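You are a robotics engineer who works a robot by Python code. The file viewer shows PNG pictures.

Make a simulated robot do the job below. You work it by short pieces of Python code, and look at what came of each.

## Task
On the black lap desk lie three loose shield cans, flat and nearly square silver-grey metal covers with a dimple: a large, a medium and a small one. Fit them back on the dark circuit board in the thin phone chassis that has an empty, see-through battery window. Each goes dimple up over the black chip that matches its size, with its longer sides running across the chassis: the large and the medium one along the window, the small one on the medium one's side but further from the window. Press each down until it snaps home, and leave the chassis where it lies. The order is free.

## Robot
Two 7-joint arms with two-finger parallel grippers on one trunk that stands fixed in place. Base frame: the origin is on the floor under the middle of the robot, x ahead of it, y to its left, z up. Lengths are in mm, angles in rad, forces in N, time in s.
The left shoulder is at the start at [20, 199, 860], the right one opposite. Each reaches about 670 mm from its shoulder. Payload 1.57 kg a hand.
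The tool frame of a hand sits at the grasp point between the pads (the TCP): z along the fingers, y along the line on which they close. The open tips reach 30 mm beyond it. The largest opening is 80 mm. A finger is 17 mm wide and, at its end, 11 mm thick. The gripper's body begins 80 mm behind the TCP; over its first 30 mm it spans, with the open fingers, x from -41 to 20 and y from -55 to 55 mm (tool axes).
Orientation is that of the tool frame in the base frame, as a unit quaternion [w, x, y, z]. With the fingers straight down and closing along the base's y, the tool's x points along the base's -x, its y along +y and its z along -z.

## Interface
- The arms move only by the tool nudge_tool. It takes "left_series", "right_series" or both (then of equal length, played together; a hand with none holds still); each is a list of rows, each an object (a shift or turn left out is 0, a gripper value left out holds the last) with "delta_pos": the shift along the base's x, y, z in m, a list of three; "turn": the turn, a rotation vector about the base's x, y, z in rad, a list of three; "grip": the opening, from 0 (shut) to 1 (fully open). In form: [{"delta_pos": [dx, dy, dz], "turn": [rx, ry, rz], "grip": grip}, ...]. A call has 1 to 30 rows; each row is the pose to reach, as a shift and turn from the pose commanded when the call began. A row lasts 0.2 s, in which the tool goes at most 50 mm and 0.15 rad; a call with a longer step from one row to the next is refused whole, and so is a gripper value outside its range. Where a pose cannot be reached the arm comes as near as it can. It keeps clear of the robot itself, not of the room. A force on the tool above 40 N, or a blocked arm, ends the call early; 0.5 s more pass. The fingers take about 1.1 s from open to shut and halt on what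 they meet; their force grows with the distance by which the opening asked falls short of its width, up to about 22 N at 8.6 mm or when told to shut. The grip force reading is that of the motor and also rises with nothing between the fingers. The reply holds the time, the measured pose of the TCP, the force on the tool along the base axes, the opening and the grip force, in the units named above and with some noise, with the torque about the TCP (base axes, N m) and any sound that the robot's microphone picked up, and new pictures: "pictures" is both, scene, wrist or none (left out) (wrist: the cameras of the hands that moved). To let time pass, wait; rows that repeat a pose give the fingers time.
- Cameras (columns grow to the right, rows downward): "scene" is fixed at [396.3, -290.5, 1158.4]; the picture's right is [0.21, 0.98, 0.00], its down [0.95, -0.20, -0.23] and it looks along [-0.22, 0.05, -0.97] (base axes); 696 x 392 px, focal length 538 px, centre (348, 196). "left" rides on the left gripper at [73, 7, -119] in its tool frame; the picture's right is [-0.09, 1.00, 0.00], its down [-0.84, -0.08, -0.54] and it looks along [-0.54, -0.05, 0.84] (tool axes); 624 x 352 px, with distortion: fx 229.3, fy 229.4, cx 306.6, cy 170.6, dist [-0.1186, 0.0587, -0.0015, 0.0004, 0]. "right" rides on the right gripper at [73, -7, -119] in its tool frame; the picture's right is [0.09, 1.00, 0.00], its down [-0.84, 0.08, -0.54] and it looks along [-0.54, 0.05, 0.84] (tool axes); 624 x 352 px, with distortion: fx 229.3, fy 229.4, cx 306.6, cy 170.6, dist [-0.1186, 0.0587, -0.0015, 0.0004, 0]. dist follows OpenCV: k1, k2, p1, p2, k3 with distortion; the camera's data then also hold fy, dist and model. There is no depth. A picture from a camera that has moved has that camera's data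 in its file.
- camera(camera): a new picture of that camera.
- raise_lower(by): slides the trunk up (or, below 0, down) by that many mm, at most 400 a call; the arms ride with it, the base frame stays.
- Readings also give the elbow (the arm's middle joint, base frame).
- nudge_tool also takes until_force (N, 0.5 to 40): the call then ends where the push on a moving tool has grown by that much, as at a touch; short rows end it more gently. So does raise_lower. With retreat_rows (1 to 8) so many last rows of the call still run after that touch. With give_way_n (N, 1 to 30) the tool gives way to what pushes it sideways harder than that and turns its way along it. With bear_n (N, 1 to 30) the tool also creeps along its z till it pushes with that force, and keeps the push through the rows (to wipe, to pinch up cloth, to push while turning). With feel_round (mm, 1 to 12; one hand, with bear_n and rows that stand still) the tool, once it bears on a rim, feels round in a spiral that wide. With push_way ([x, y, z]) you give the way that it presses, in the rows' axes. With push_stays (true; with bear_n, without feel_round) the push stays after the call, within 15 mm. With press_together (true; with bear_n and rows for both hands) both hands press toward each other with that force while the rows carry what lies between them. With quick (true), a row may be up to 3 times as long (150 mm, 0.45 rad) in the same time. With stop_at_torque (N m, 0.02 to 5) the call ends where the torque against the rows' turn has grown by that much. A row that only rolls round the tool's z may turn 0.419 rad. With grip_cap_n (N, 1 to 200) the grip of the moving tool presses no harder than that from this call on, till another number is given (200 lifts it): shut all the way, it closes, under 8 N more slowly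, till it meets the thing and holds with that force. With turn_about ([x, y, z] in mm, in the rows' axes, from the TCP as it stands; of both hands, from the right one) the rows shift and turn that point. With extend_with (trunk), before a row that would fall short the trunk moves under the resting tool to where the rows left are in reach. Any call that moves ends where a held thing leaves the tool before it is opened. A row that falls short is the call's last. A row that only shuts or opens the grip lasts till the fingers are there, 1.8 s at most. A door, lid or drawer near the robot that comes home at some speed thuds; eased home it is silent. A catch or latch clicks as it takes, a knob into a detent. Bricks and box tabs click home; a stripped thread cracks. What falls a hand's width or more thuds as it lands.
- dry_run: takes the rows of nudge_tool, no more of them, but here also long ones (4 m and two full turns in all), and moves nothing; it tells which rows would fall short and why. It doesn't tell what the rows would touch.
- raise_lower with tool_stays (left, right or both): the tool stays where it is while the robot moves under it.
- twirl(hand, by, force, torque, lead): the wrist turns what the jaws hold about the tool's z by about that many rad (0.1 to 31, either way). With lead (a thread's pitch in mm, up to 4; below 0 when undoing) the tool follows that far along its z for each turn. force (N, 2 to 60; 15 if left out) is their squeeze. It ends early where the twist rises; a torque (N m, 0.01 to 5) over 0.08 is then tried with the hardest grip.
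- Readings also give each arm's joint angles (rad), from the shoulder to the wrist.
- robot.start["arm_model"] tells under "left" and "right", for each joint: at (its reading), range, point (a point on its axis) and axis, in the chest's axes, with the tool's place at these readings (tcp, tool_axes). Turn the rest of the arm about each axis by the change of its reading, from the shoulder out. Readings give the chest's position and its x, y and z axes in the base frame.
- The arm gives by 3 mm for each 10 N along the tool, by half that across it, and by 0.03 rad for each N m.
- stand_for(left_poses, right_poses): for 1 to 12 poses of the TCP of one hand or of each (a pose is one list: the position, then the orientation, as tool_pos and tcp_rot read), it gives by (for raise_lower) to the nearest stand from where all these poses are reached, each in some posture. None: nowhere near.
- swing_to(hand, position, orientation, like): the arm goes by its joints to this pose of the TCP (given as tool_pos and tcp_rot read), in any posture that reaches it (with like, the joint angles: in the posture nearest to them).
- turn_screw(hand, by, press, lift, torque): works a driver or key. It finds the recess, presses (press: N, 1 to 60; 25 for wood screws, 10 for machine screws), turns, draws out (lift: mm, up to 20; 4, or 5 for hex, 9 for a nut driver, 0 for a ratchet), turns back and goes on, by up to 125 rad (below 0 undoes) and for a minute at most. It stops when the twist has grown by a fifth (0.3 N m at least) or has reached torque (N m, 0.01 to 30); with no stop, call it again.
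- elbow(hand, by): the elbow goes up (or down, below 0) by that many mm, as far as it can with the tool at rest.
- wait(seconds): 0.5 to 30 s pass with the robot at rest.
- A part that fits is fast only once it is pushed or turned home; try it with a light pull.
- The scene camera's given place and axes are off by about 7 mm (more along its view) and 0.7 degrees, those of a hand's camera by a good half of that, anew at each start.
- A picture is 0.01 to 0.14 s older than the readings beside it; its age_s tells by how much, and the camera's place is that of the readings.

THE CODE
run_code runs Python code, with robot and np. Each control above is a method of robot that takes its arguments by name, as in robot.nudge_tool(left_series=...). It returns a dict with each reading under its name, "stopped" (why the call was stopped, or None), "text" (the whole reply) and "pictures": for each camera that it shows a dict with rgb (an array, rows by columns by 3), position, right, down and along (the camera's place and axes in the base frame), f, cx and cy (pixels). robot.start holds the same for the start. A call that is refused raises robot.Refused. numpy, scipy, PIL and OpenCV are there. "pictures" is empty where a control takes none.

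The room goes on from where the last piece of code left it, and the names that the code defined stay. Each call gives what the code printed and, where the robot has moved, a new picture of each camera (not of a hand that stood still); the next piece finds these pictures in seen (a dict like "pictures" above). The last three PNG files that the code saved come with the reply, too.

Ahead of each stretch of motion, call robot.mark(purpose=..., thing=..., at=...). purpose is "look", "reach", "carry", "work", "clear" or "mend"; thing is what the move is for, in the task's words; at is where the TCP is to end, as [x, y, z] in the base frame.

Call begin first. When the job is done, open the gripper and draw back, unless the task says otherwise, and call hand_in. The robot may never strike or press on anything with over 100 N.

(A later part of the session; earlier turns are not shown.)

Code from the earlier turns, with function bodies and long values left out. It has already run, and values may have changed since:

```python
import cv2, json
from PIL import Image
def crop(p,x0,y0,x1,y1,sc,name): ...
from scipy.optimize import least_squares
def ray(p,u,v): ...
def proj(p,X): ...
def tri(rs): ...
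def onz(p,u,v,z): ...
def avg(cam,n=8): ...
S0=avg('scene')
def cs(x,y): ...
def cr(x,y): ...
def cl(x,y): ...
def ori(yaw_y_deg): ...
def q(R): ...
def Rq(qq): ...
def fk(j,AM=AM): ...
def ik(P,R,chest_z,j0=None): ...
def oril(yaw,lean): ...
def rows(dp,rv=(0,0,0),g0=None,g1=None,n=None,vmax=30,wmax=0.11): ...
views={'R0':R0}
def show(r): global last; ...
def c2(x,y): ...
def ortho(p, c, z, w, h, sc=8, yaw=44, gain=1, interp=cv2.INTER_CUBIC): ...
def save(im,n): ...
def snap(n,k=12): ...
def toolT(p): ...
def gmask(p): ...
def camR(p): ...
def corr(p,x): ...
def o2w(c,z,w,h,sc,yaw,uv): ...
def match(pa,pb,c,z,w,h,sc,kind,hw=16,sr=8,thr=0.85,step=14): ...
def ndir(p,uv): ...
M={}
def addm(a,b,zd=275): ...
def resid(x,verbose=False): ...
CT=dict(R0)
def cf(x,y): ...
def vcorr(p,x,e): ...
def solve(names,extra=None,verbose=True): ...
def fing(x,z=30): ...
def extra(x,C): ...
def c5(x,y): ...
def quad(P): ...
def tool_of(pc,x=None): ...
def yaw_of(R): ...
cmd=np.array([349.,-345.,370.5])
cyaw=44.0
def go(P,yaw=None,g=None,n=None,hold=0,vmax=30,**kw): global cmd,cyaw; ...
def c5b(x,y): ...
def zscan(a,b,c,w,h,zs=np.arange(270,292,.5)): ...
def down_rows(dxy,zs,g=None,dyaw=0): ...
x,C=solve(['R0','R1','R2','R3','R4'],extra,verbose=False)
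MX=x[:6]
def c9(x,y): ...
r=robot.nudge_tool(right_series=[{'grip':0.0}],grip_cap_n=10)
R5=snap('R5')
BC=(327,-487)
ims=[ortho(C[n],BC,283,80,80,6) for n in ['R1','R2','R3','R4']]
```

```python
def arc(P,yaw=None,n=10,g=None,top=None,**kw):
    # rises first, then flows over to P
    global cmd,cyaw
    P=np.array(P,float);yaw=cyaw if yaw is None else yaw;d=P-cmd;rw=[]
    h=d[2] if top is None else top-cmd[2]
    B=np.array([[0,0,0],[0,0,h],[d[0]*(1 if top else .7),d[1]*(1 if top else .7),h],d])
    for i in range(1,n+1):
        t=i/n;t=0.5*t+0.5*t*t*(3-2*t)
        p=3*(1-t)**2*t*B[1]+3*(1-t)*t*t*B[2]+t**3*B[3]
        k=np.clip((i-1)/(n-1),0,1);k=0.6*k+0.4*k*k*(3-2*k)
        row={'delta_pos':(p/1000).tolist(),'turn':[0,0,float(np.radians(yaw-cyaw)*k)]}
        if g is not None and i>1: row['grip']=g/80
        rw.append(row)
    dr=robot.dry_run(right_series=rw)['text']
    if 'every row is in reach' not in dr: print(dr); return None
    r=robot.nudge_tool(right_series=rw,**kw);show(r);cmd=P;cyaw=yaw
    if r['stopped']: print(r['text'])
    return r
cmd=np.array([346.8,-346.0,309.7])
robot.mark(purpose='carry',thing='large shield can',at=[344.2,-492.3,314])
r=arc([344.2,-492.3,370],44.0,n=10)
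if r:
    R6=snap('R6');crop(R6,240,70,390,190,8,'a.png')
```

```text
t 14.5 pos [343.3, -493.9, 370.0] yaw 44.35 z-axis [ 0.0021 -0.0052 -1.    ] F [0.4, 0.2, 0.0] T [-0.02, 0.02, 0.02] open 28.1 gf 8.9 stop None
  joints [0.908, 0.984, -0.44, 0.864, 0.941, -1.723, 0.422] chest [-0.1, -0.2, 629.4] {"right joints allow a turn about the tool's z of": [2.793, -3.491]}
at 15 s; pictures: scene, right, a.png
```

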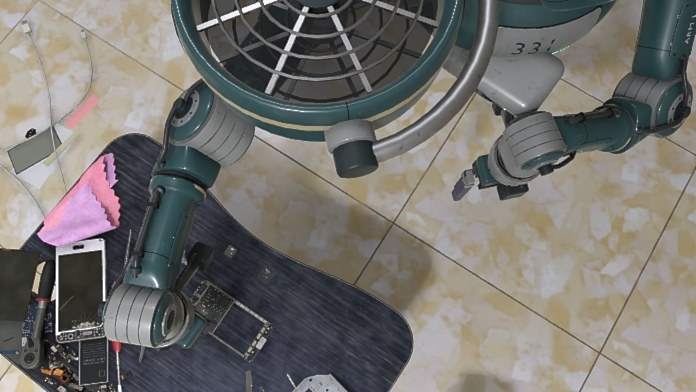

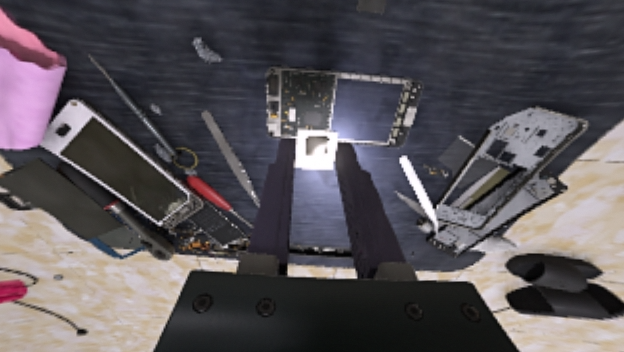

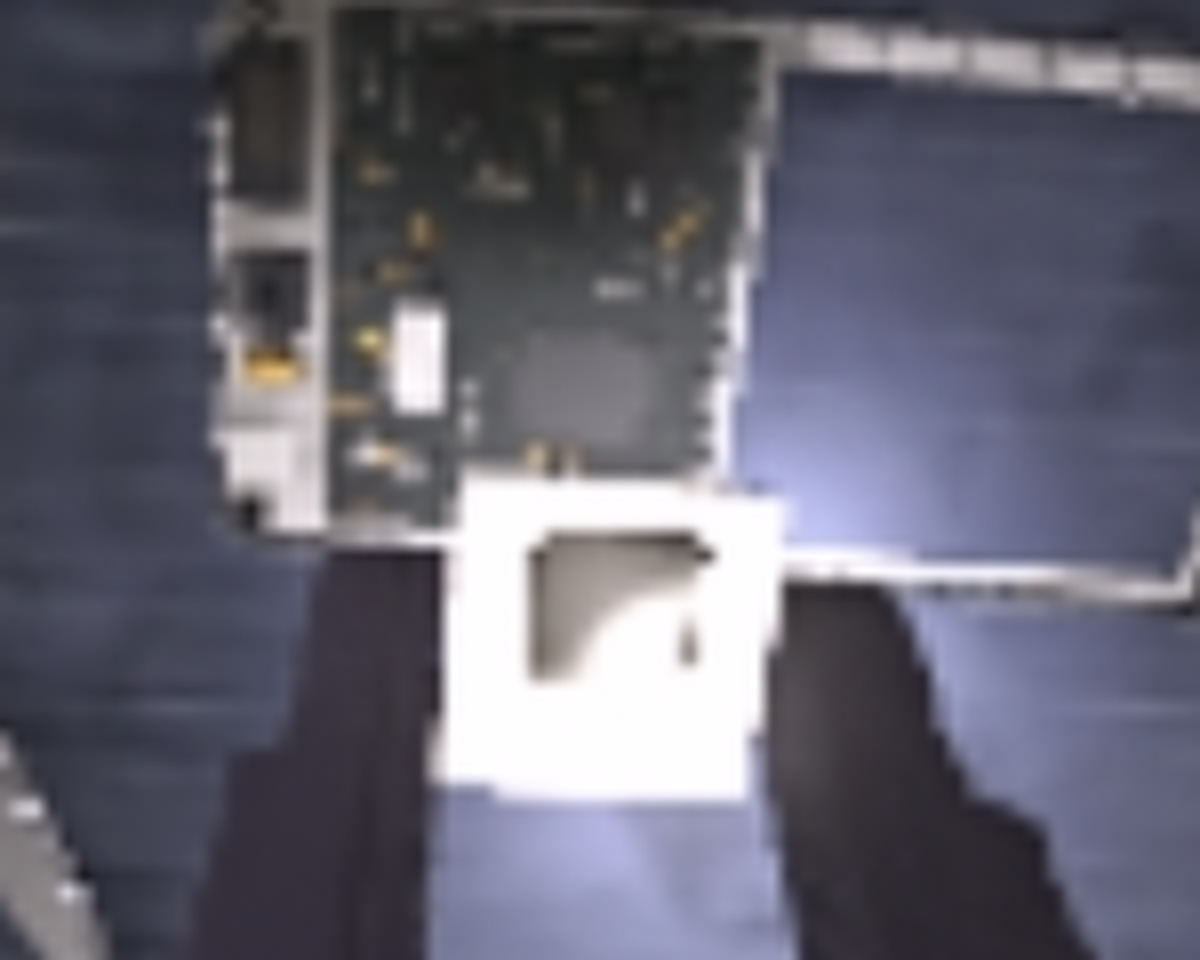

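```python
views['S0']=S0
SE=np.zeros(6)
# first align the scene camera roughly by the cans and window
pts=np.array([[345.8,-345.8,281.5],o2w((297,-397),281,190,50,7,44,[672,165])[0],o2w((297,-397),281,190,50,7,44,[183,175])[0],o2w(BC,283,80,80,6,44,[176,307])[0]])
uv=np.array([cs(996,486),cs(742,316),cs(493,151),cs(290,551)])
so=least_squares(lambda e:np.r_[(proj(vcorr(S0,np.zeros(6),e),pts)-uv).ravel()/0.3,e/[5,5,10,.01,.01,.01]],np.zeros(6),x_scale=[5,5,10,.01,.01,.01]);SE=so.x;print(SE,so.fun.round(1))
C['S0']=vcorr(S0,np.zeros(6),SE)
def addm(a,b,zd=280,kinds=('floor','desk')):
    pa,pb=[C[n] if n in C else corr(views[n],MX) for n in (a,b)]
    for kind,args in dict(floor=((350,-400),0,1600,1600,0.6),desk=((350,-470),zd,500,360,1.2)).items():
        if kind not in kinds: continue
        m=match(pa,pb,*args,kind)
        if len(m) and kind=='desk':
            # keep only bare desk texture
            keep=[]
            for mm in m:
                X=onz(pa,*mm[:2],zd);im=ortho(pa,X,zd,32,32,1);d=im[...,2]-im[...,0]
                g=im.mean(2);hp=np.abs(g-cv2.GaussianBlur(g,(0,0),3))/g.mean()
                keep.append((d<3).mean()<0.003 and hp.max()<0.33)
            m=m[np.array(keep)]
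        if len(m): M[a,b,kind]=(m,ndir(pa,m[:,:2]))
        else: M.pop((a,b,kind),None)
        print(a,b,kind,len(m),end='; ')
for a,b in sorted({k[:2] for k in M}): addm(a,b)
for a,b in [('R1','R6'),('R2','R6'),('R3','R6'),('R0','R6'),('S0','R6'),('S0','R1'),('S0','R2'),('S0','R3'),('S0','R0'),('R4','R5'),('R2','R5')]: addm(a,b)
EE={'S0':SE}
def solve(names,verbose=False):
    global MX,ZD
    def cams(x): return {n:vcorr(views[n],x if n[0]=='R' else np.zeros(6),x[7+6*i:13+6*i]) for i,n in enumerate(names)}
    sig=np.array([[.5,.5,.8,.0015,.0015,.0015] if n[0]=='R' else [6,6,10,.01,.01,.01] for n in names])
    def resid(x,verbose=False):
        C_=cams(x);out=[];RR={n:camR(C_[n]) for n in names}
        for (a,b,kind),(m,d) in M.items():
            if a not in C_ or b not in C_: continue
            pa,pb=C_[a],C_[b]
            D=d@RR[a].T;z=0 if kind=='floor' else x[6]
            X=pa['position']+D*((z-pa['position'][2])/D[:,2])[:,None]
            e=proj(pb,X)-m[:,2:];out.append(e.ravel())
            if verbose: print(a,b,kind,len(e),np.median(e,0).round(2),np.median(abs(e),0).round(2))
        e=np.concatenate(out)/0.2; e=np.sign(e)*np.sqrt(np.log1p(e*e))
        return np.r_[e*0.7,x[:3]/3,x[3:6]/0.005,(x[7:].reshape(-1,6)/sig).ravel(),extra(x,C_),(tool_of(C_['R4'],x)[0][2]-30-x[6])/0.4]
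    x0=np.r_[MX,280,np.concatenate([EE.get(n,np.zeros(6)) for n in names])]
    so=least_squares(resid,x0,x_scale=np.r_[[1,1,1,.003,.003,.003,1],[1,1,1,.003,.003,.003]*len(names)],max_nfev=40)
    if verbose: resid(so.x,True)
    x=so.x;MX=x[:6];ZD=x[6];print('\n',x[:7].round(4))
    for i,n in enumerate(names): EE[n]=x[7+6*i:13+6*i]
    C.update(cams(x))
    for n in names:
        if n[0]=='R': t,R=tool_of(C[n]);print(n,t.round(2),yaw_of(R).round(2),R[:,2].round(4),EE[n].round(4))
solve(['S0','R0','R1','R2','R3','R4','R5','R6'],True)
ims=[ortho(C[n],BC,283,80,80,6) for n in ['R1','R2','R3','R5','R6','S0']]
save((np.vstack([np.hstack(ims[:3]),np.hstack(ims[3:])])-20)*2.2,'a.png')
```

```text
[ -0.45441822   1.62372422 -13.15862838   0.00844518   0.00206112  -0.00096003] [ 0.  -0.1 -0.   0.6 -0.5 -0.1  0.5 -0.5 -0.1  0.3 -1.3  0.8  0.2 -0.1]
R0 R1 floor 12; R0 R1 desk 39; R0 R2 floor 8; R0 R2 desk 35; R1 R2 floor 72; R1 R2 desk 78; R1 R3 floor 34; R1 R3 desk 43; R2 R3 floor 41; R2 R3 desk 52; R2 R4 floor 31; R2 R4 desk 46; R3 R4 floor 41; R3 R4 desk 48; R1 R6 floor 17; R1 R6 desk 8; R2 R6 floor 17; R2 R6 desk 9; R3 R6 floor 15; R3 R6 desk 3; R0 R6 floor 0; R0 R6 desk 5; S0 R6 floor 0; S0 R6 desk 47; S0 R1 floor 0; S0 R1 desk 67; S0 R2 floor 0; S0 R2 desk 69; S0 R3 floor 0; S0 R3 desk 43; S0 R0 floor 122; S0 R0 desk 27; R4 R5 floor 55; R4 R5 desk 47; R2 R5 floor 33; R2 R5 desk 47; R0 R1 floor 12 [-0.    0.28] [0.06 0.32]
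R0 R1 desk 39 [ 0.01 -0.02] [0.1  0.06]
R1 R2 floor 72 [-0.01 -0.01] [0.07 0.08]
R1 R2 desk 78 [0. 0.] [0.06 0.04]
R0 R2 floor 8 [-0.03  0.5 ] [0.22 0.76]
R0 R2 desk 35 [-0.01 -0.03] [0.2  0.09]
R2 R3 floor 41 [-0.  0.] [0.04 0.05]
R2 R3 desk 52 [-0.01 -0.  ] [0.08 0.04]
R1 R3 floor 34 [-0.05  0.06] [0.06 0.07]
R1 R3 desk 43 [ 0.01 -0.01] [0.09 0.06]
R3 R4 floor 41 [-0.05  0.04] [0.09 0.11]
R3 R4 desk 48 [0.02 0.  ] [0.09 0.03]
R2 R4 floor 31 [-0.    0.02] [0.07 0.07]
R2 R4 desk 46 [-0.02  0.  ] [0.1  0.02]
R1 R6 floor 17 [-0.    0.01] [0.07 0.06]
R1 R6 desk 8 [-0.02  0.04] [0.09 0.06]
R2 R6 floor 17 [-0.06  0.02] [0.1  0.08]
R2 R6 desk 9 [-0.27 -0.08] [0.27 0.08]
R3 R6 floor 15 [0.01 0.01] [0.07 0.05]
R3 R6 desk 3 [-0.25 -0.09] [0.25 0.09]
R0 R6 desk 5 [-4.91  2.65] [4.91 2.65]
S0 R6 desk 47 [ 0.06 -0.  ] [0.15 0.05]
S0 R1 desk 67 [-0.01 -0.01] [0.07 0.04]
S0 R2 desk 69 [-0.02 -0.  ] [0.09 0.05]
S0 R3 desk 43 [0.03 0.  ] [0.1  0.04]
S0 R0 floor 122 [ 0.01 -0.  ] [0.06 0.05]
S0 R0 desk 27 [-0.03 -0.02] [0.09 0.06]
R4 R5 floor 55 [-0.02  0.03] [0.05 0.05]
R4 R5 desk 47 [ 0.02 -0.  ] [0.07 0.03]
R2 R5 floor 33 [ 0.07 -0.06] [0.09 0.07]
R2 R5 desk 47 [ 0. -0.] [0.09 0.03]

 [ -6.002   -3.8812   0.4827  -0.0041  -0.0003   0.0013 279.7107]
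R0 [ 210.62 -277.51  476.17] 90.21 [-0.0003  0.0001 -1.    ] [-0.5101 -0.1834  0.3916  0.001   0.0015  0.002 ]
R1 [ 349.19 -344.49  430.57] 44.15 [-0.0025 -0.0017 -1.    ] [-0.2622  0.1898  0.1326  0.0005  0.0012  0.0003]
R2 [ 348.82 -344.97  371.77] 44.25 [-0.0005 -0.0035 -1.    ] [-0.0379  0.0179  1.1332 -0.0026 -0.0012  0.0009]
R3 [ 345.6  -345.26  320.48] 45.82 [-0.004 -0.002 -1.   ] [ 0.5693  0.0433 -0.7955  0.0005 -0.0013 -0.0022]
R4 [ 346.97 -346.47  309.72] 45.99 [-0.0035 -0.0019 -1.    ] [ 0.3293 -0.4776 -0.8617 -0.0002  0.0015  0.0005]
R5 [ 345.97 -346.24  309.76] 46.0 [-0.004  -0.0019 -1.    ] [-0.1163  0.0639 -0.4022  0.0004 -0.0008 -0.0014]
R6 [ 344.82 -492.26  370.03] 44.49 [ 0.0032 -0.0044 -1.    ] [ 0.0101  0.306   0.0359  0.     -0.0004 -0.0003]
at 15 s; pictures: a.png
```

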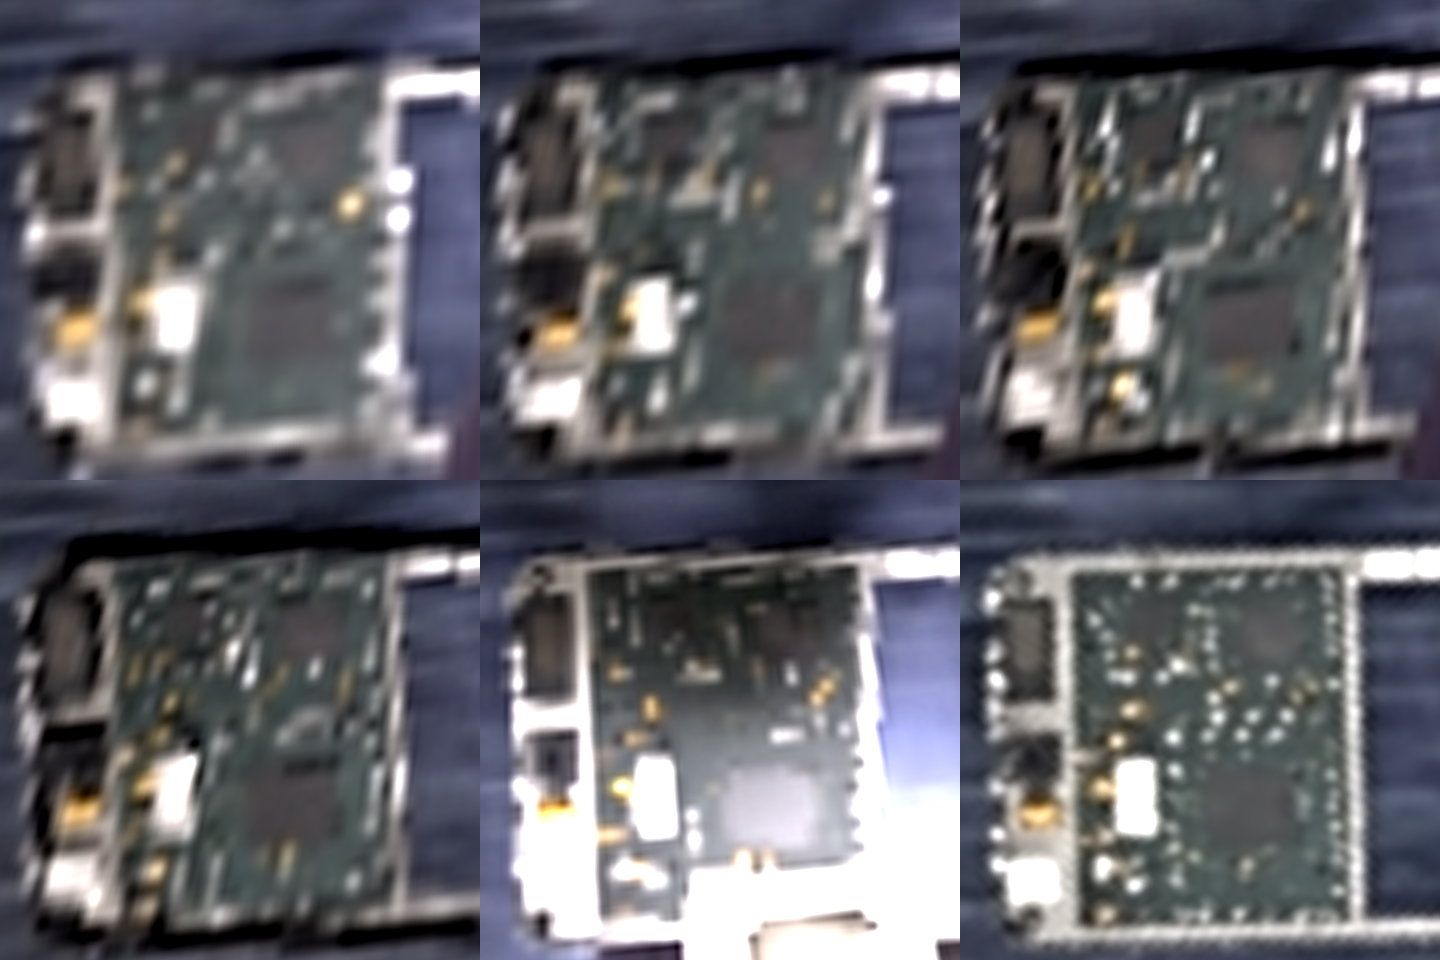

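```python
M.pop(('R0','R6','desk'))
from PIL import ImageDraw
def ab(X,yaw=44):
    a=np.radians(yaw);d=np.atleast_2d(X)[:,:2]-BC
    return np.stack([d@[np.cos(a),np.sin(a)],d@[np.sin(a),-np.cos(a)]],1)
def ab2w(a_,b_,z,yaw=44):
    a=np.radians(yaw);return np.array([BC[0]+a_*np.cos(a)+b_*np.sin(a),BC[1]+a_*np.sin(a)-b_*np.cos(a),z])
g=S0['rgbf']@[.3,.59,.11]
sc=16
im=Image.fromarray(np.clip((ortho(C['S0'],BC,283,70,80,sc,interp=cv2.INTER_NEAREST)-20)*1.8,0,255).astype(np.uint8));dr=ImageDraw.Draw(im)
dots=[]
for v in range(275,340):
    for u in range(180,240):
        a_,b_=ab(onz(C['S0'],u,v,283))[0]
        if -20<a_<24 and -25.3<b_<34 and g[v,u]>78:
            dots.append((a_,b_,g[v,u],S0['rgbf'][v,u,0]-S0['rgbf'][v,u,2],u,v))
            X,Y=(a_+35)*sc,(b_+40)*sc;dr.ellipse([X-2,Y-2,X+2,Y+2],fill='red');dr.text((X+3,Y-10),str(len(dots)-1),fill='cyan')
im.save('a.png');dots=np.array(dots)
print('; '.join('%d: %.1f %.1f %d'%(i,d[0],d[1],d[2]) for i,d in enumerate(dots)))
```

```text
0: -16.0 -25.1 86; 1: -10.1 -25.2 90; 2: -10.5 -23.1 112; 3: -17.4 -16.5 104; 4: -6.0 -22.4 78; 5: -4.7 -23.3 104; 6: -15.5 -14.0 92; 7: -14.9 -10.7 95; 8: -11.3 -11.2 103; 9: -0.9 -18.3 99; 10: 5.7 -22.7 99; 11: 7.0 -23.6 81; 12: -14.3 -7.3 105; 13: -13.0 -8.2 84; 14: 1.4 -18.0 84; 15: -12.1 -7.0 126; 16: -10.8 -7.9 81; 17: 11.5 -22.9 84; 18: -4.6 -10.2 93; 19: 2.0 -14.6 92; 20: -6.2 -7.2 113; 21: -4.9 -8.0 88; 22: -3.6 -8.9 140; 23: -2.3 -9.8 90; 24: 1.6 -12.5 104; 25: -11.8 -1.5 124; 26: -10.5 -2.4 96; 27: -2.7 -7.7 81; 28: -1.4 -8.6 88; 29: 20.8 -23.6 81; 30: 2.2 -9.1 90; 31: 21.7 -22.4 88; 32: -19.1 7.1 83; 33: -17.8 6.3 82; 34: -13.8 3.6 133; 35: 21.4 -20.3 86; 36: 24.0 -22.0 81; 37: -13.3 6.9 106; 38: 2.4 -3.7 121; 39: 5.0 -5.4 108; 40: 21.9 -16.9 101; 41: -17.5 11.7 95; 42: -16.2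 10.8 126; 43: -14.9 9.9 83; 44: -13.6 9.0 144; 45: -12.3 8.2 171; 46: -11.0 7.3 156; 47: -9.7 6.4 102; 48: -4.5 2.9 138; 49: -3.2 2.0 83; 50: 2.0 -1.5 81; 51: 3.3 -2.4 79; 52: -16.6 12.9 78; 53: -15.3 12.0 112; 54: -14.0 11.2 131; 55: -12.7 10.3 163; 56: -11.4 9.4 169; 57: -10.1 8.5 174; 58: -8.8 7.6 173; 59: -7.5 6.7 82; 60: -3.5 4.1 84; 61: 3.0 -0.3 134; 62: 4.3 -1.2 83; 63: 12.1 -6.5 110; 64: -14.3 13.3 93; 65: -13.0 12.4 163; 66: -11.7 11.5 165; 67: -10.4 10.6 167; 68: -9.1 9.7 173; 69: -7.8 8.8 124; 70: 1.3 2.7 106; 71: 2.6 1.8 80; 72: 22.1 -11.4 90; 73: -13.4 14.5 156; 74: -12.1 13.6 170; 75: -10.8 12.7 168; 76: -9.5 11.8 174; 77: -8.2 10.9 159; 78: -4.3 8.3 125; 79: 8.7 -0.5 114; 80: 10.0 -1.4 79; 81: -18.9 20.1 86; 82: -16.3 18.3 86; 83: -13.7 16.6 123; 84: -12.4 15.7 171; 85: -11.1 14.8 172; 86: -9.8 13.9 172; 87: -8.5 13.1 170; 88: -7.2 12.2 97; 89: -3.3 9.5 85; 90: 7.1 2.5 118; 91: 16.2 -3.7 86; 92: 18.8 -5.5 87; 93: -16.7 20.4 79; 94: -15.4 19.6 111; 95: -14.1 18.7 101; 96: -12.8 17.8 170; 97: -11.5 16.9 175; 98: -10.2 16.0 172; 99: -8.9 15.2 171; 100: -7.6 14.3 112; 101: 14.5 -0.7 118; 102: 22.3 -6.0 107; 103: -11.8 19.0 116; 104: -10.5 18.1 171; 105: -9.2 17.3 178; 106: -7.9 16.4 171; 107: -6.6 15.5 79; 108: 7.6 5.8 78; 109: 11.5 3.2 87; 110: 12.8 2.3 113; 111: -17.4 24.6 106; 112: -16.1 23.7 166; 113: -14.8 22.9 82; 114: -9.6 19.3 107; 115: -8.3 18.5 154; 116: -7.0 17.6 107; 117: -16.4 25.8 137; 118: -15.1 25.0 125; 119: -13.8 24.1 103; 120: -4.8 17.9 93; 121: -12.9 25.3 84; 122: -11.6 24.4 85; 123: -10.3 23.5 91; 124: -12.0 26.5 92; 125: -5.5 22.1 78; 126: -4.2 21.2 103; 127: -16.2 31.2 79; 128: -11.0 27.7 149; 129: -9.7 26.8 110; 130: -16.6 33.3 90; 131: -15.3 32.4 114; 132: -3.6 24.5 82; 133: -1.0 22.8 93; 134: -4.0 26.6 106; 135: 22.0 9.1 96; 136: -3.0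 27.8 78; 137: 17.7 13.8 86; 138: 22.5 12.4 85; 139: -3.7 32.0 80; 140: 7.9 24.1 100; 141: 22.1 14.5 94; 142: -2.8 33.2 88; 143: -1.5 32.3 90; 144: 0.7 32.7 115; 145: 22.7 17.8 104; 146: 1.7 33.9 86; 147: 22.3 19.9 78; 148: 6.5 32.4 113; 149: 23.3 21.1 85; 150: 22.9 23.1 93; 151: 9.6 34.0 83; 152: 15.3 33.8 90; 153: 16.6 32.9 108; 154: 17.9 32.0 86; 155: 23.1 28.5 109; 156: 20.1 32.3 83; 157: 21.0 33.5 86; 158: 22.3 32.7 88; 159: 23.3 33.9 95
at 15 s; pictures: a.png
```

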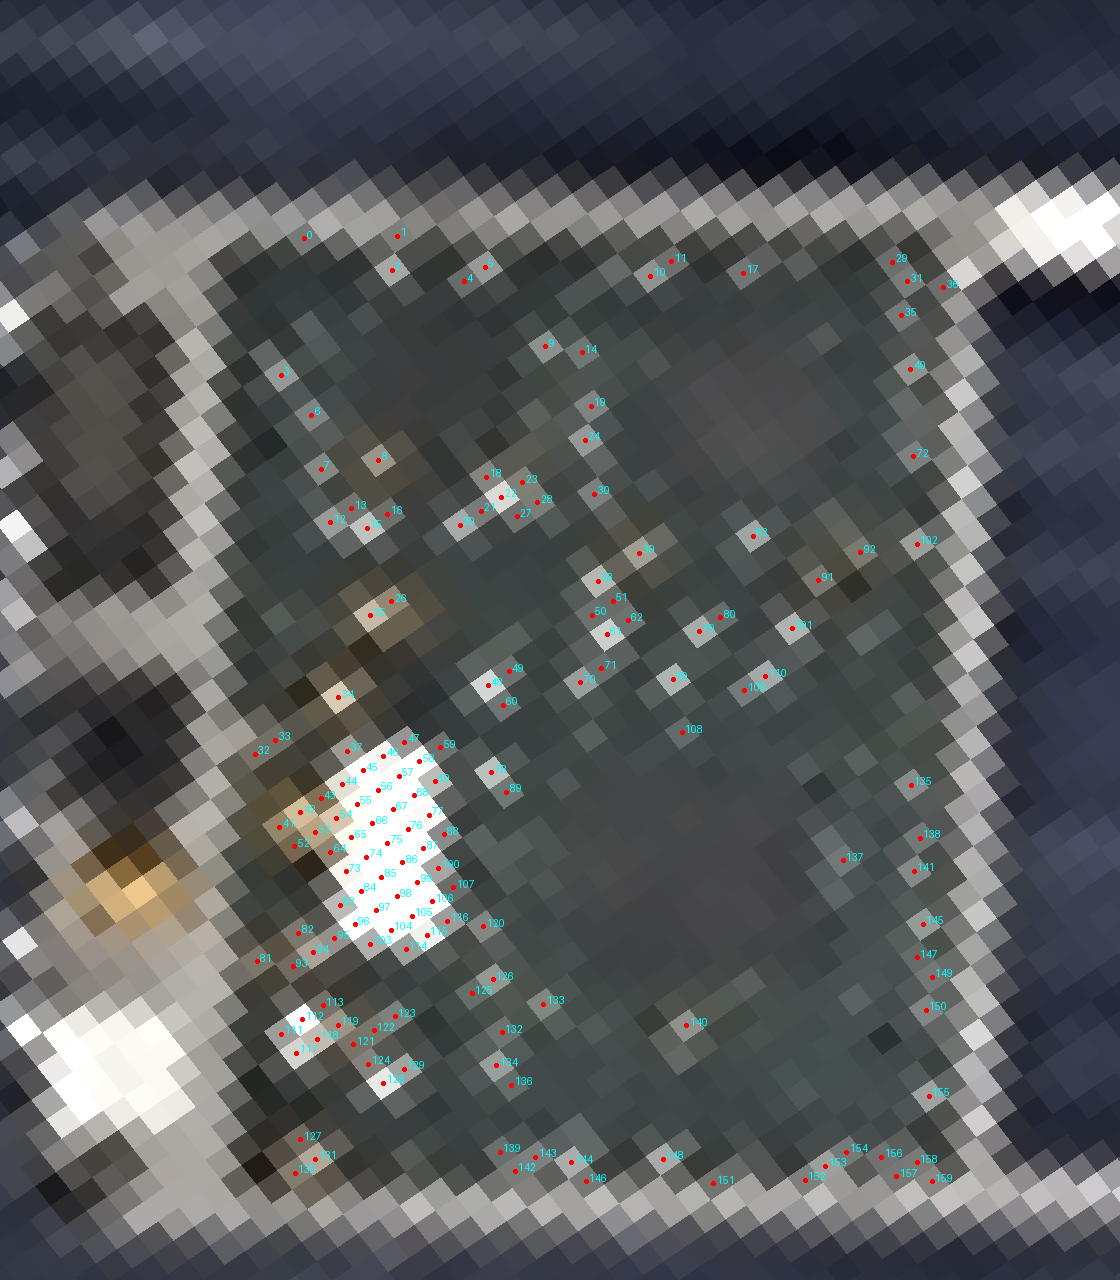

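```python
from scipy.ndimage import map_coordinates
from scipy.optimize import minimize
def rectpts(c,w,h,yaw,z,n=40):
    t=(np.arange(n)+.5)/n-.5;o=np.ones(n)*.5
    A=np.r_[t,o,t,-o]*w;B=np.r_[-o,t,o,t]*h;a=np.radians(yaw)
    return np.stack([c[0]+A*np.cos(a)+B*np.sin(a),c[1]+A*np.sin(a)-B*np.cos(a),np.full(4*n,z)],1)
HP={}
def hp(n):
    if n not in HP:
        g=np.log(views[n]['rgbf'].min(2)+15).astype(np.float32);HP[n]=np.clip(g-cv2.GaussianBlur(g,(0,0),1.2),-.3,.4)*(gmask(views[n])>0)
    return HP[n]
seat0=dict(L=(9.2,17.5,26.8,30),M=(12,-11.7,20,22.3),S=(-7.9,-15.2,14.4,16.1))
def score(p,yaw,z,names):
    X=rectpts(ab2w(p[0],p[1],z),p[2],p[3],yaw,z);s_=0
    for n in names:
        uv=proj(C[n],X);s_+=map_coordinates(hp(n),uv.T[::-1],order=1).mean()*(2 if n=='S0' else 1)
    return s_
names=['S0','R0','R1','R2','R3','R4','R5','R6']
for z in [282,282.5,283,283.5,284,284.5,285,286]:
    o=[];tot=0
    for k,p in seat0.items():
        X=ab2w(p[0],p[1],283);p0=np.r_[ab(onz(C['S0'],*proj(C['S0'],X)[0],z))[0],p[2:]]
        r=minimize(lambda p:-score(p,45.3,z,names),p0,method='Nelder-Mead',options=dict(initial_simplex=np.vstack([p0,p0+.3*np.eye(4)])))
        o.append((k,r.x.round(2).tolist(),round(-r.fun,3).item(),round(score(p0,45.3,z,names),3).item()));tot-=r.fun
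    print(z,round(tot,3),o)
def fitcan(p,cam,c,w,h,yaw,z,fn=lambda im:im.mean(2),draw=None):
    g=fn(p['rgbf'])
    def f(v):
        a=proj(cam,rectpts(v[:2],v[2]-.8,v[3]-.8,v[4],z));b=proj(cam,rectpts(v[:2],v[2]+.8,v[3]+.8,v[4],z))
        return -(map_coordinates(gb,a.T[::-1],order=1)-map_coordinates(gb,b.T[::-1],order=1)).mean()
    gb=cv2.GaussianBlur(g.astype(np.float32),(0,0),0.7)
    p0=np.r_[c,w,h,yaw].astype(float)
    return minimize(f,p0,method='Nelder-Mead',options=dict(initial_simplex=np.vstack([p0,p0+.6*np.eye(5)]),maxiter=2000)).x
for n in ['R5','R6']: print(n,fitcan(views[n],corr(CT,MX),(0,0),28.5,32,90,28).round(2))
```

```text
282 0.86 [('L', [8.59, 18.73, 26.53, 31.88], 0.305, 0.17299999296665192), ('M', [11.38, -11.72, 19.76, 22.64], 0.209, 0.17000000178813934), ('S', [-8.63, -14.72, 13.23, 15.18], 0.346, 0.24699999392032623)]
282.5 0.861 [('L', [8.83, 18.18, 26.49, 31.03], 0.276, 0.23600000143051147), ('M', [11.6, -11.89, 19.7, 22.54], 0.225, 0.19599999487400055), ('S', [-8.37, -14.97, 13.24, 15.39], 0.36, 0.2669999897480011)]
283 0.879 [('L', [9.01, 17.55, 26.55, 30.06], 0.286, 0.2770000100135803), ('M', [11.8, -11.9, 19.65, 22.55], 0.232, 0.210999995470047), ('S', [-8.12, -15.17, 13.27, 15.57], 0.361, 0.28200000524520874)]
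283.5 0.873 [('L', [9.27, 17.33, 26.52, 29.65], 0.296, 0.2840000092983246), ('M', [12.04, -12.17, 19.63, 22.45], 0.229, 0.20399999618530273), ('S', [-7.87, -15.36, 13.37, 15.59], 0.348, 0.2720000147819519)]
284 0.817 [('L', [9.43, 16.99, 26.58, 29.4], 0.287, 0.24400000274181366), ('M', [12.24, -12.3, 19.72, 22.43], 0.213, 0.18199999630451202), ('S', [-7.61, -15.56, 13.43, 15.48], 0.317, 0.2370000034570694)]
284.5 0.944 [('L', [9.7, 16.58, 26.55, 29.05], 0.266, 0.1679999977350235), ('M', [12.46, -12.39, 19.76, 22.38], 0.187, 0.14900000393390656), ('S', [-7.39, -17.61, 13.5, 19.03], 0.491, 0.1860000044107437)]
285 0.825 [('L', [9.9, 14.7, 26.34, 30.98], 0.243, 0.07599999755620956), ('M', [12.68, -12.5, 19.7, 22.54], 0.158, 0.11100000143051147), ('S', [-7.17, -17.72, 13.61, 18.96], 0.424, 0.12300000339746475)]
286 0.67 [('L', [12.14, 14.9, 29.8, 27.46], 0.433, -0.07800000160932541), ('M', [13.19, -12.64, 19.85, 22.69], 0.094, 0.04600000008940697), ('S', [-6.97, -13.82, 14.28, 10.93], 0.143, 0.04699999839067459)]
R5 [-0.32  0.35 28.81 31.13 89.98]
R6 [-0.28  0.54 28.93 31.22 89.85]
at 15 s; pictures: none, as the robot has not moved
```

```python
seat={k:ab2w(*v,283.3) for k,v in dict(L=(9.17,17.42),M=(11.95,-11.85),S=(-7.95,-15.25)).items()};print(seat)
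go([344.7,-493.0,318],44.9)
R7=snap('R7')
def locate(n,refs=('S0','R6','R2','R1','R3')):
    for it in range(2):
        ms=[]
        for a in refs:
            if a==n: continue
            import io,contextlib
            with contextlib.redirect_stdout(io.StringIO()): addm(a,n)
            for kind in ('floor','desk'):
                if (a,n,kind) in M:
                    m,d=M[a,n,kind];D=d@camR(C[a]).T;z=0 if kind=='floor' else ZD
                    ms.append(np.c_[C[a]['position']+D*((z-C[a]['position'][2])/D[:,2])[:,None],m[:,2:]])
        ms=np.vstack(ms)
        def f(e):
            r=(proj(vcorr(views[n],MX,e),ms[:,:3])-ms[:,3:]).ravel()/.2
            return np.r_[.7*np.sign(r)*np.sqrt(np.log1p(r*r)),e/[.5,.5,.8,.0015,.0015,.0015]]
        so=least_squares(f,np.zeros(6),x_scale=[1,1,1,.003,.003,.003]);EE[n]=so.x;C[n]=vcorr(views[n],MX,so.x)
    t,R=tool_of(C[n]);print(n,len(ms),'res',np.median(abs(proj(C[n],ms[:,:3])-ms[:,3:]),0).round(2),'tool',t.round(2),yaw_of(R).round(2),R[:,2].round(4),so.x.round(4))
    return t,R
t,R=locate('R7')
cf_=fitcan(R7,corr(CT,MX),(0,0),28.5,32,90,28);print(cf_.round(2),(t+R@[cf_[0],cf_[1],28]).round(2))
crop(R7,240,70,390,190,8,'a.png')
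```

```text
{'L': array([ 345.69729478, -493.16088206,  283.3       ]), 'M': array([ 327.36440892, -470.17465584,  283.3       ]), 'S': array([ 310.68770844, -481.55260209,  283.3       ])}
t 15.6 pos [344.3, -493.5, 316.7] yaw 44.72 z-axis [ 0.0011 -0.0026 -1.    ] F [-0.9, 0.6, 0.1] T [0.0, 0.02, -0.02] open 28.1 gf 8.7 stop None
  joints [0.86, 0.908, -0.452, 0.703, 0.915, -1.557, 0.347] chest [0.0, -0.1, 629.4] {"right joints allow a turn about the tool's z of": [2.793, -3.316]}
R7 103 res [0.24 0.07] tool [ 344.88 -492.96  316.88] 44.9 [ 0.0007 -0.0027 -1.    ] [-0.5639  0.3017 -0.8866 -0.0002  0.      0.0006]
[ 0.03  0.52 28.96 31.   88.45] [ 345.25 -492.65  288.88]
at 16 s; pictures: scene, right, a.png
```

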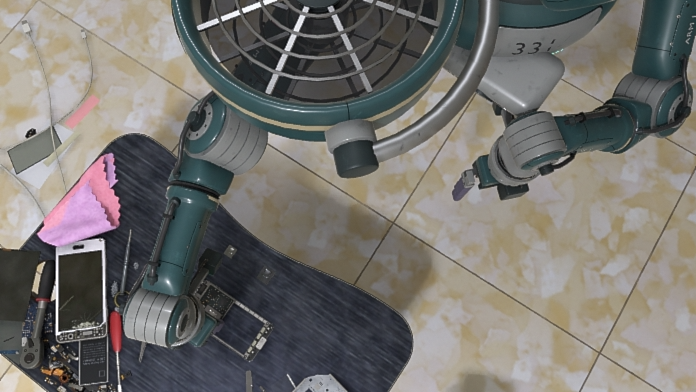

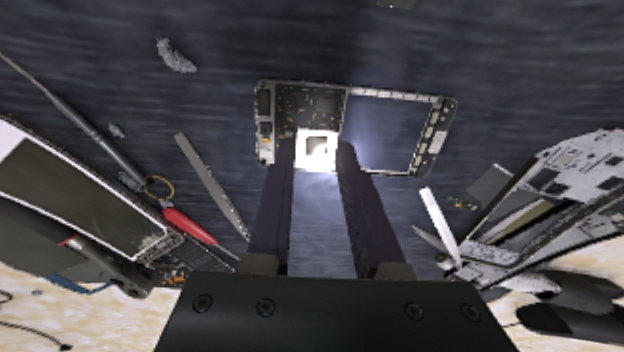

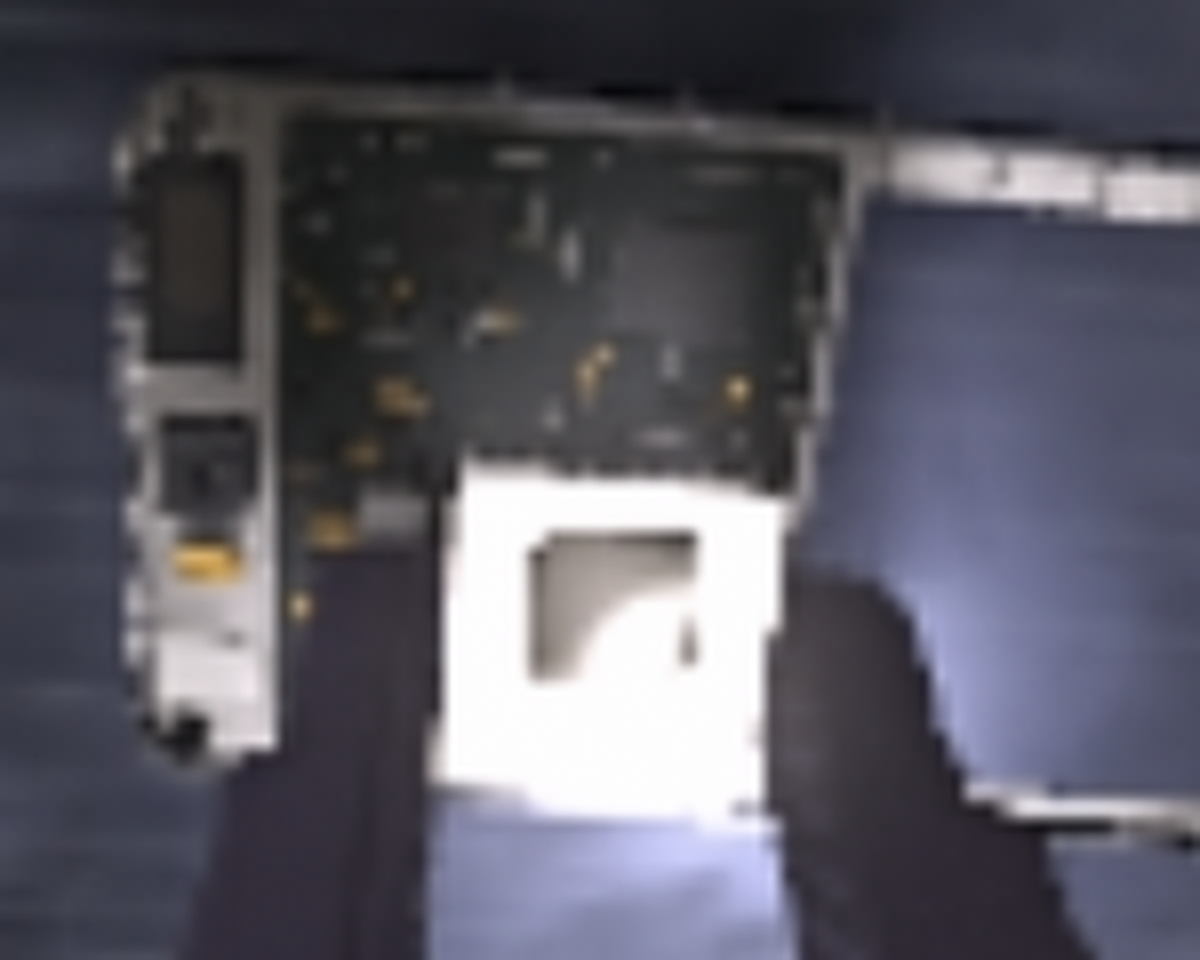

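```python
sz=dict(L=(26.6,29.9),M=(19.8,22.4),S=(13.8,15.8))
def overlay(n,z=283.3,extra_=[],sc=9,w=70,h=76,gain=1.8):
    im=Image.fromarray(np.clip((ortho(C[n],ab2w(0,4,0),z,w,h,sc)-15)*gain,0,255).astype(np.uint8));dr=ImageDraw.Draw(im)
    for X,col in [(rectpts(seat[k],*sz[k],45.3,z,12),'red') for k in seat]+[(X,'lime') for X in extra_]:
        for a_,b_ in ab(X):
            x_,y_=(a_+w/2)*sc,(b_-4+h/2)*sc;dr.ellipse([x_-1,y_-1,x_+1,y_+1],fill=col)
    return np.array(im)
cc=t+R@[-0.3,0.45,28];print(cc,seat['L']-cc)
save(np.hstack([overlay('S0'),overlay('R7',extra_=[rectpts(cc,28.1,31.3,yaw_of(R),0,20)])]),'a.png')
def prof(n,z,a0,a1,b0,b1,axis):
    im=ortho(C[n],ab2w((a0+a1)/2,(b0+b1)/2,0,45.3),z,a1-a0,b1-b0,10,45.3).mean(2).mean(axis)
    xs=(np.arange(len(im))+.5)/10+(a0 if axis==0 else b0);d=np.gradient(cv2.GaussianBlur(im[:,None],(0,0),3)[:,0])
    return xs[d.argmax()].round(2).item(),xs[d.argmin()].round(2).item()
for z in [283,284]:
  for n in ['S0','R6','R7','R1','R2','R3']:
    print(z,n,'left bar',prof(n,z,-27,-18,-21,-6,0),'win bar',prof(n,z,23,29,-20,-2,0),'top rail',prof(n,z,-15,20,-31,-23.5,1),'rail2',prof(n,z,30,55,-31,-19,1),'bot',prof(n,z,52,70,31,42,1))
```

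```text
[ 345.43249272 -492.92945002  288.87887643] [ 0.26480206 -0.23143205 -5.57887643]
283 S0 left bar (-23.65, -20.95) win bar (24.55, 26.65) top rail (-27.75, -25.35) rail2 (-27.45, -22.75) bot (34.05, 36.45)
283 R6 left bar (-23.75, -21.65) win bar (23.85, 26.05) top rail (-27.65, -25.55) rail2 (-27.35, -23.05) bot (33.15, 35.55)
283 R7 left bar (-24.25, -21.55) win bar (24.05, 25.75) top rail (-28.05, -25.65) rail2 (-27.25, -23.15) bot (32.95, 35.25)
283 R1 left bar (-23.65, -20.15) win bar (24.65, 28.15) top rail (-27.95, -30.45) rail2 (-27.35, -23.75) bot (36.85, 31.85)
283 R2 left bar (-23.25, -20.05) win bar (24.65, 27.35) top rail (-28.05, -30.45) rail2 (-27.65, -23.15) bot (33.55, 36.75)
283 R3 left bar (-22.85, -20.45) win bar (24.95, 27.25) top rail (-27.85, -30.45) rail2 (-27.05, -23.45) bot (32.55, 40.95)
284 S0 left bar (-23.45, -20.75) win bar (24.75, 26.85) top rail (-27.85, -25.45) rail2 (-27.55, -22.85) bot (33.95, 36.25)
284 R6 left bar (-23.65, -21.55) win bar (23.75, 25.95) top rail (-27.75, -25.65) rail2 (-27.55, -23.25) bot (32.65, 35.05)
284 R7 left bar (-24.15, -21.35) win bar (23.85, 25.55) top rail (-28.25, -25.85) rail2 (-27.55, -23.35) bot (32.35, 34.65)
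284 R1 left bar (-23.25, -19.75) win bar (24.95, 28.25) top rail (-28.45, -30.65) rail2 (-27.85, -24.25) bot (36.15, 33.55)
284 R2 left bar (-22.65, -19.55) win bar (25.05, 27.75) top rail (-28.65, -30.65) rail2 (-28.35, -23.75) bot (32.65, 41.35)
284 R3 left bar (-22.05, -19.65) win bar (25.45, 27.65) top rail (-28.75, -30.65) rail2 (-27.95, -24.35) bot (31.55, 40.85)
at 16 s; pictures: a.png
```

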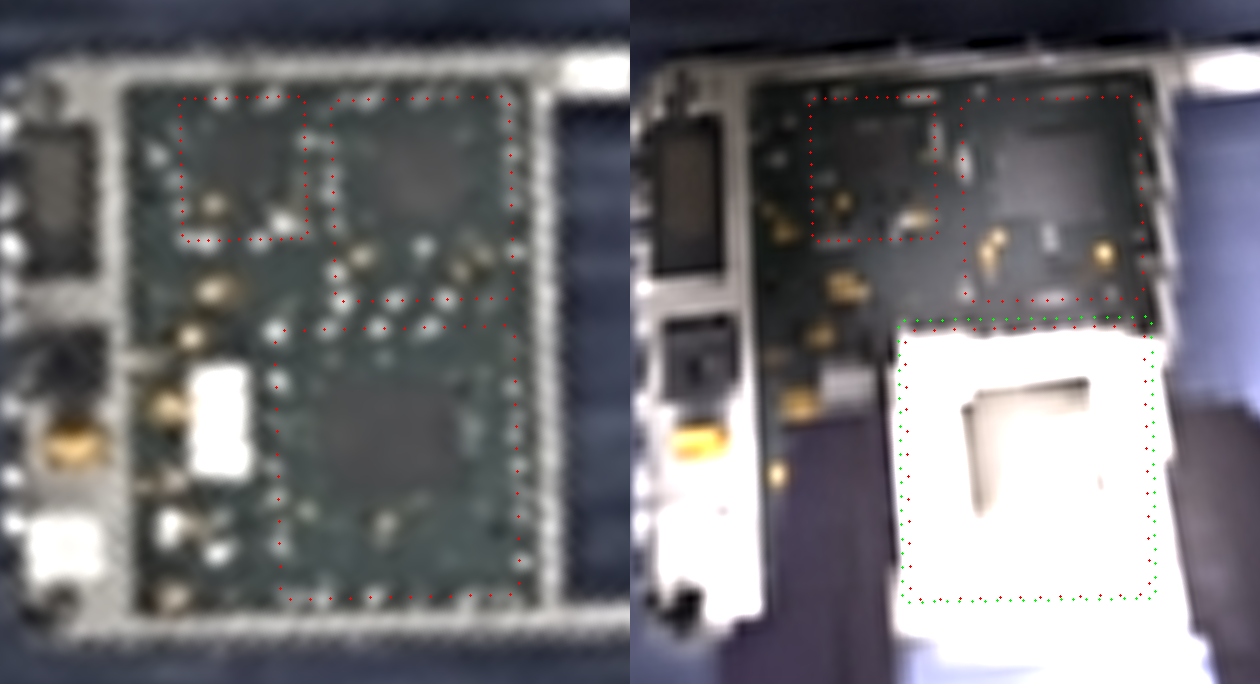

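```python
r=robot.nudge_tool(right_series=down_rows((-0.2,-0.5),[0.4,0.9,1.5,2.1,2.7,3.3,3.9,4.5,5.1,5.7,6.3,6.9,7.5],dyaw=0.4),until_force=2.5);show(r)
R8=snap('R8');t,R=locate('R8',('S0','R6','R7'))
print(fitcan(R8,corr(CT,MX),(0,0),28.5,32,90,28).round(2))
cc=t+R@[-0.3,0.45,28];print(cc)
crop(R8,240,70,390,190,8,'a.png')
```

```text
t 18.4 pos [346.5, -492.3, 313.1] yaw 45.33 z-axis [-0.0015 -0.0037 -1.    ] F [-0.8, 0.1, 0.1] T [0.02, 0.03, -0.01] open 28.1 gf 8.1 stop stopped in row 12 (right hand): the force on the tool changed by as much as was asked; the commanded pose now lies on the row's line, as far along as the tool got
  joints [0.862, 0.899, -0.456, 0.682, 0.911, -1.545, 0.33] chest [-0.1, -0.1, 629.4] {"right joints allow a turn about the tool's z of": [2.793, -3.316], 'stopped in row 12 (right hand)': "the force on the tool changed by as much as was asked; the commanded pose now lies on the row's line, as far along as the tool got"}
R8 130 res [0.16 0.05] tool [ 344.92 -493.42  313.19] 45.43 [ 0.0016 -0.0045 -1.    ] [ 0.2468  0.1449  0.0825 -0.0009 -0.001  -0.0002]
[-0.55  0.41 28.74 31.74 88.54]
[ 345.49800437 -493.43878482  285.18754664]
at 18 s; pictures: scene, right, a.png
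```

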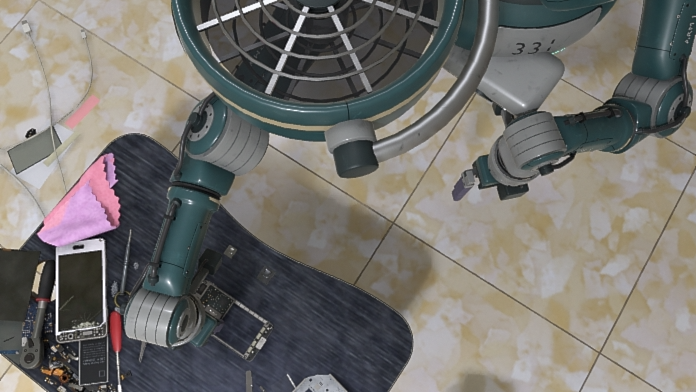

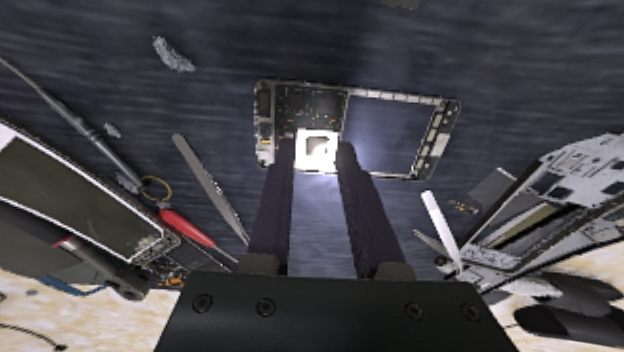

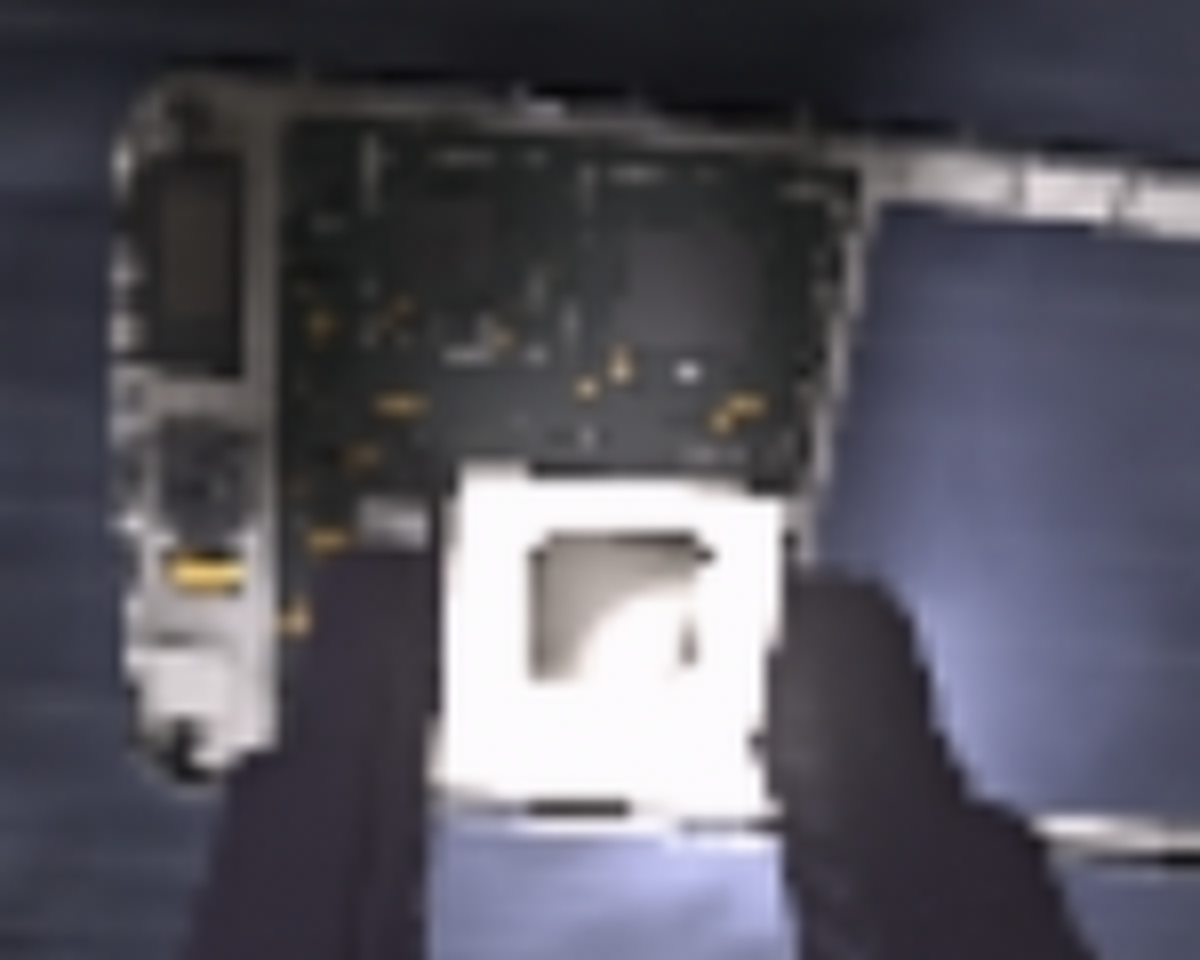

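```python
save(np.hstack([overlay('R7',gain=1.2),overlay('R8',gain=1.2,extra_=[rectpts(cc,28.1,31.3,yaw_of(R),0,20)])]),'a.png')
def profs(n,z=283): print(z,n,'left bar',prof(n,z,-27,-18,-21,-6,0),'win bar',prof(n,z,23,29,-20,-2,0),'top rail',prof(n,z,-15,20,-31,-23.5,1),'rail2',prof(n,z,30,55,-31,-19,1),'bot',prof(n,z,52,70,31,42,1))
for n in ['S0','R7','R8']: profs(n)
for k in 'MS':
    p0=np.r_[ab(seat[k])[0],sz[k]]
    for nn in (['R6','R7','R8'],['R7','R8'],['R8'],['S0']):
        r=minimize(lambda p:-score(p,45.3,283.2,nn),p0,method='Nelder-Mead',options=dict(initial_simplex=np.vstack([p0,p0+.3*np.eye(4)])));print(k,nn,r.x.round(2),round(r.fun,3))
print(ab(cc))
```

```text
283 S0 left bar (-23.65, -20.95) win bar (24.55, 26.65) top rail (-27.75, -25.35) rail2 (-27.45, -22.75) bot (34.05, 36.45)
283 R7 left bar (-24.25, -21.55) win bar (24.05, 25.75) top rail (-28.05, -25.65) rail2 (-27.25, -23.15) bot (32.95, 35.25)
283 R8 left bar (-24.35, -21.65) win bar (23.75, 25.45) top rail (-27.95, -25.65) rail2 (-27.15, -23.05) bot (32.95, 35.75)
M ['R6', 'R7', 'R8'] [ 11.97 -12.43  19.43  22.34] -0.053
M ['R7', 'R8'] [ 12.05 -12.13  19.54  22.95] -0.054
M ['R8'] [ 12.03 -12.18  19.59  22.78] -0.032
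M ['S0'] [ 11.87 -11.81  19.64  22.2 ] -0.086
S ['R6', 'R7', 'R8'] [ -7.66 -15.17  13.71  16.09] -0.128
S ['R7', 'R8'] [ -7.74 -15.14  13.88  16.07] -0.103
S ['R8'] [ -7.76 -15.1   13.94  16.07] -0.059
S ['S0'] [ -8.57 -14.98  13.2   14.91] -0.105
[[ 8.833595   17.48146776]]
at 18 s; pictures: a.png
```

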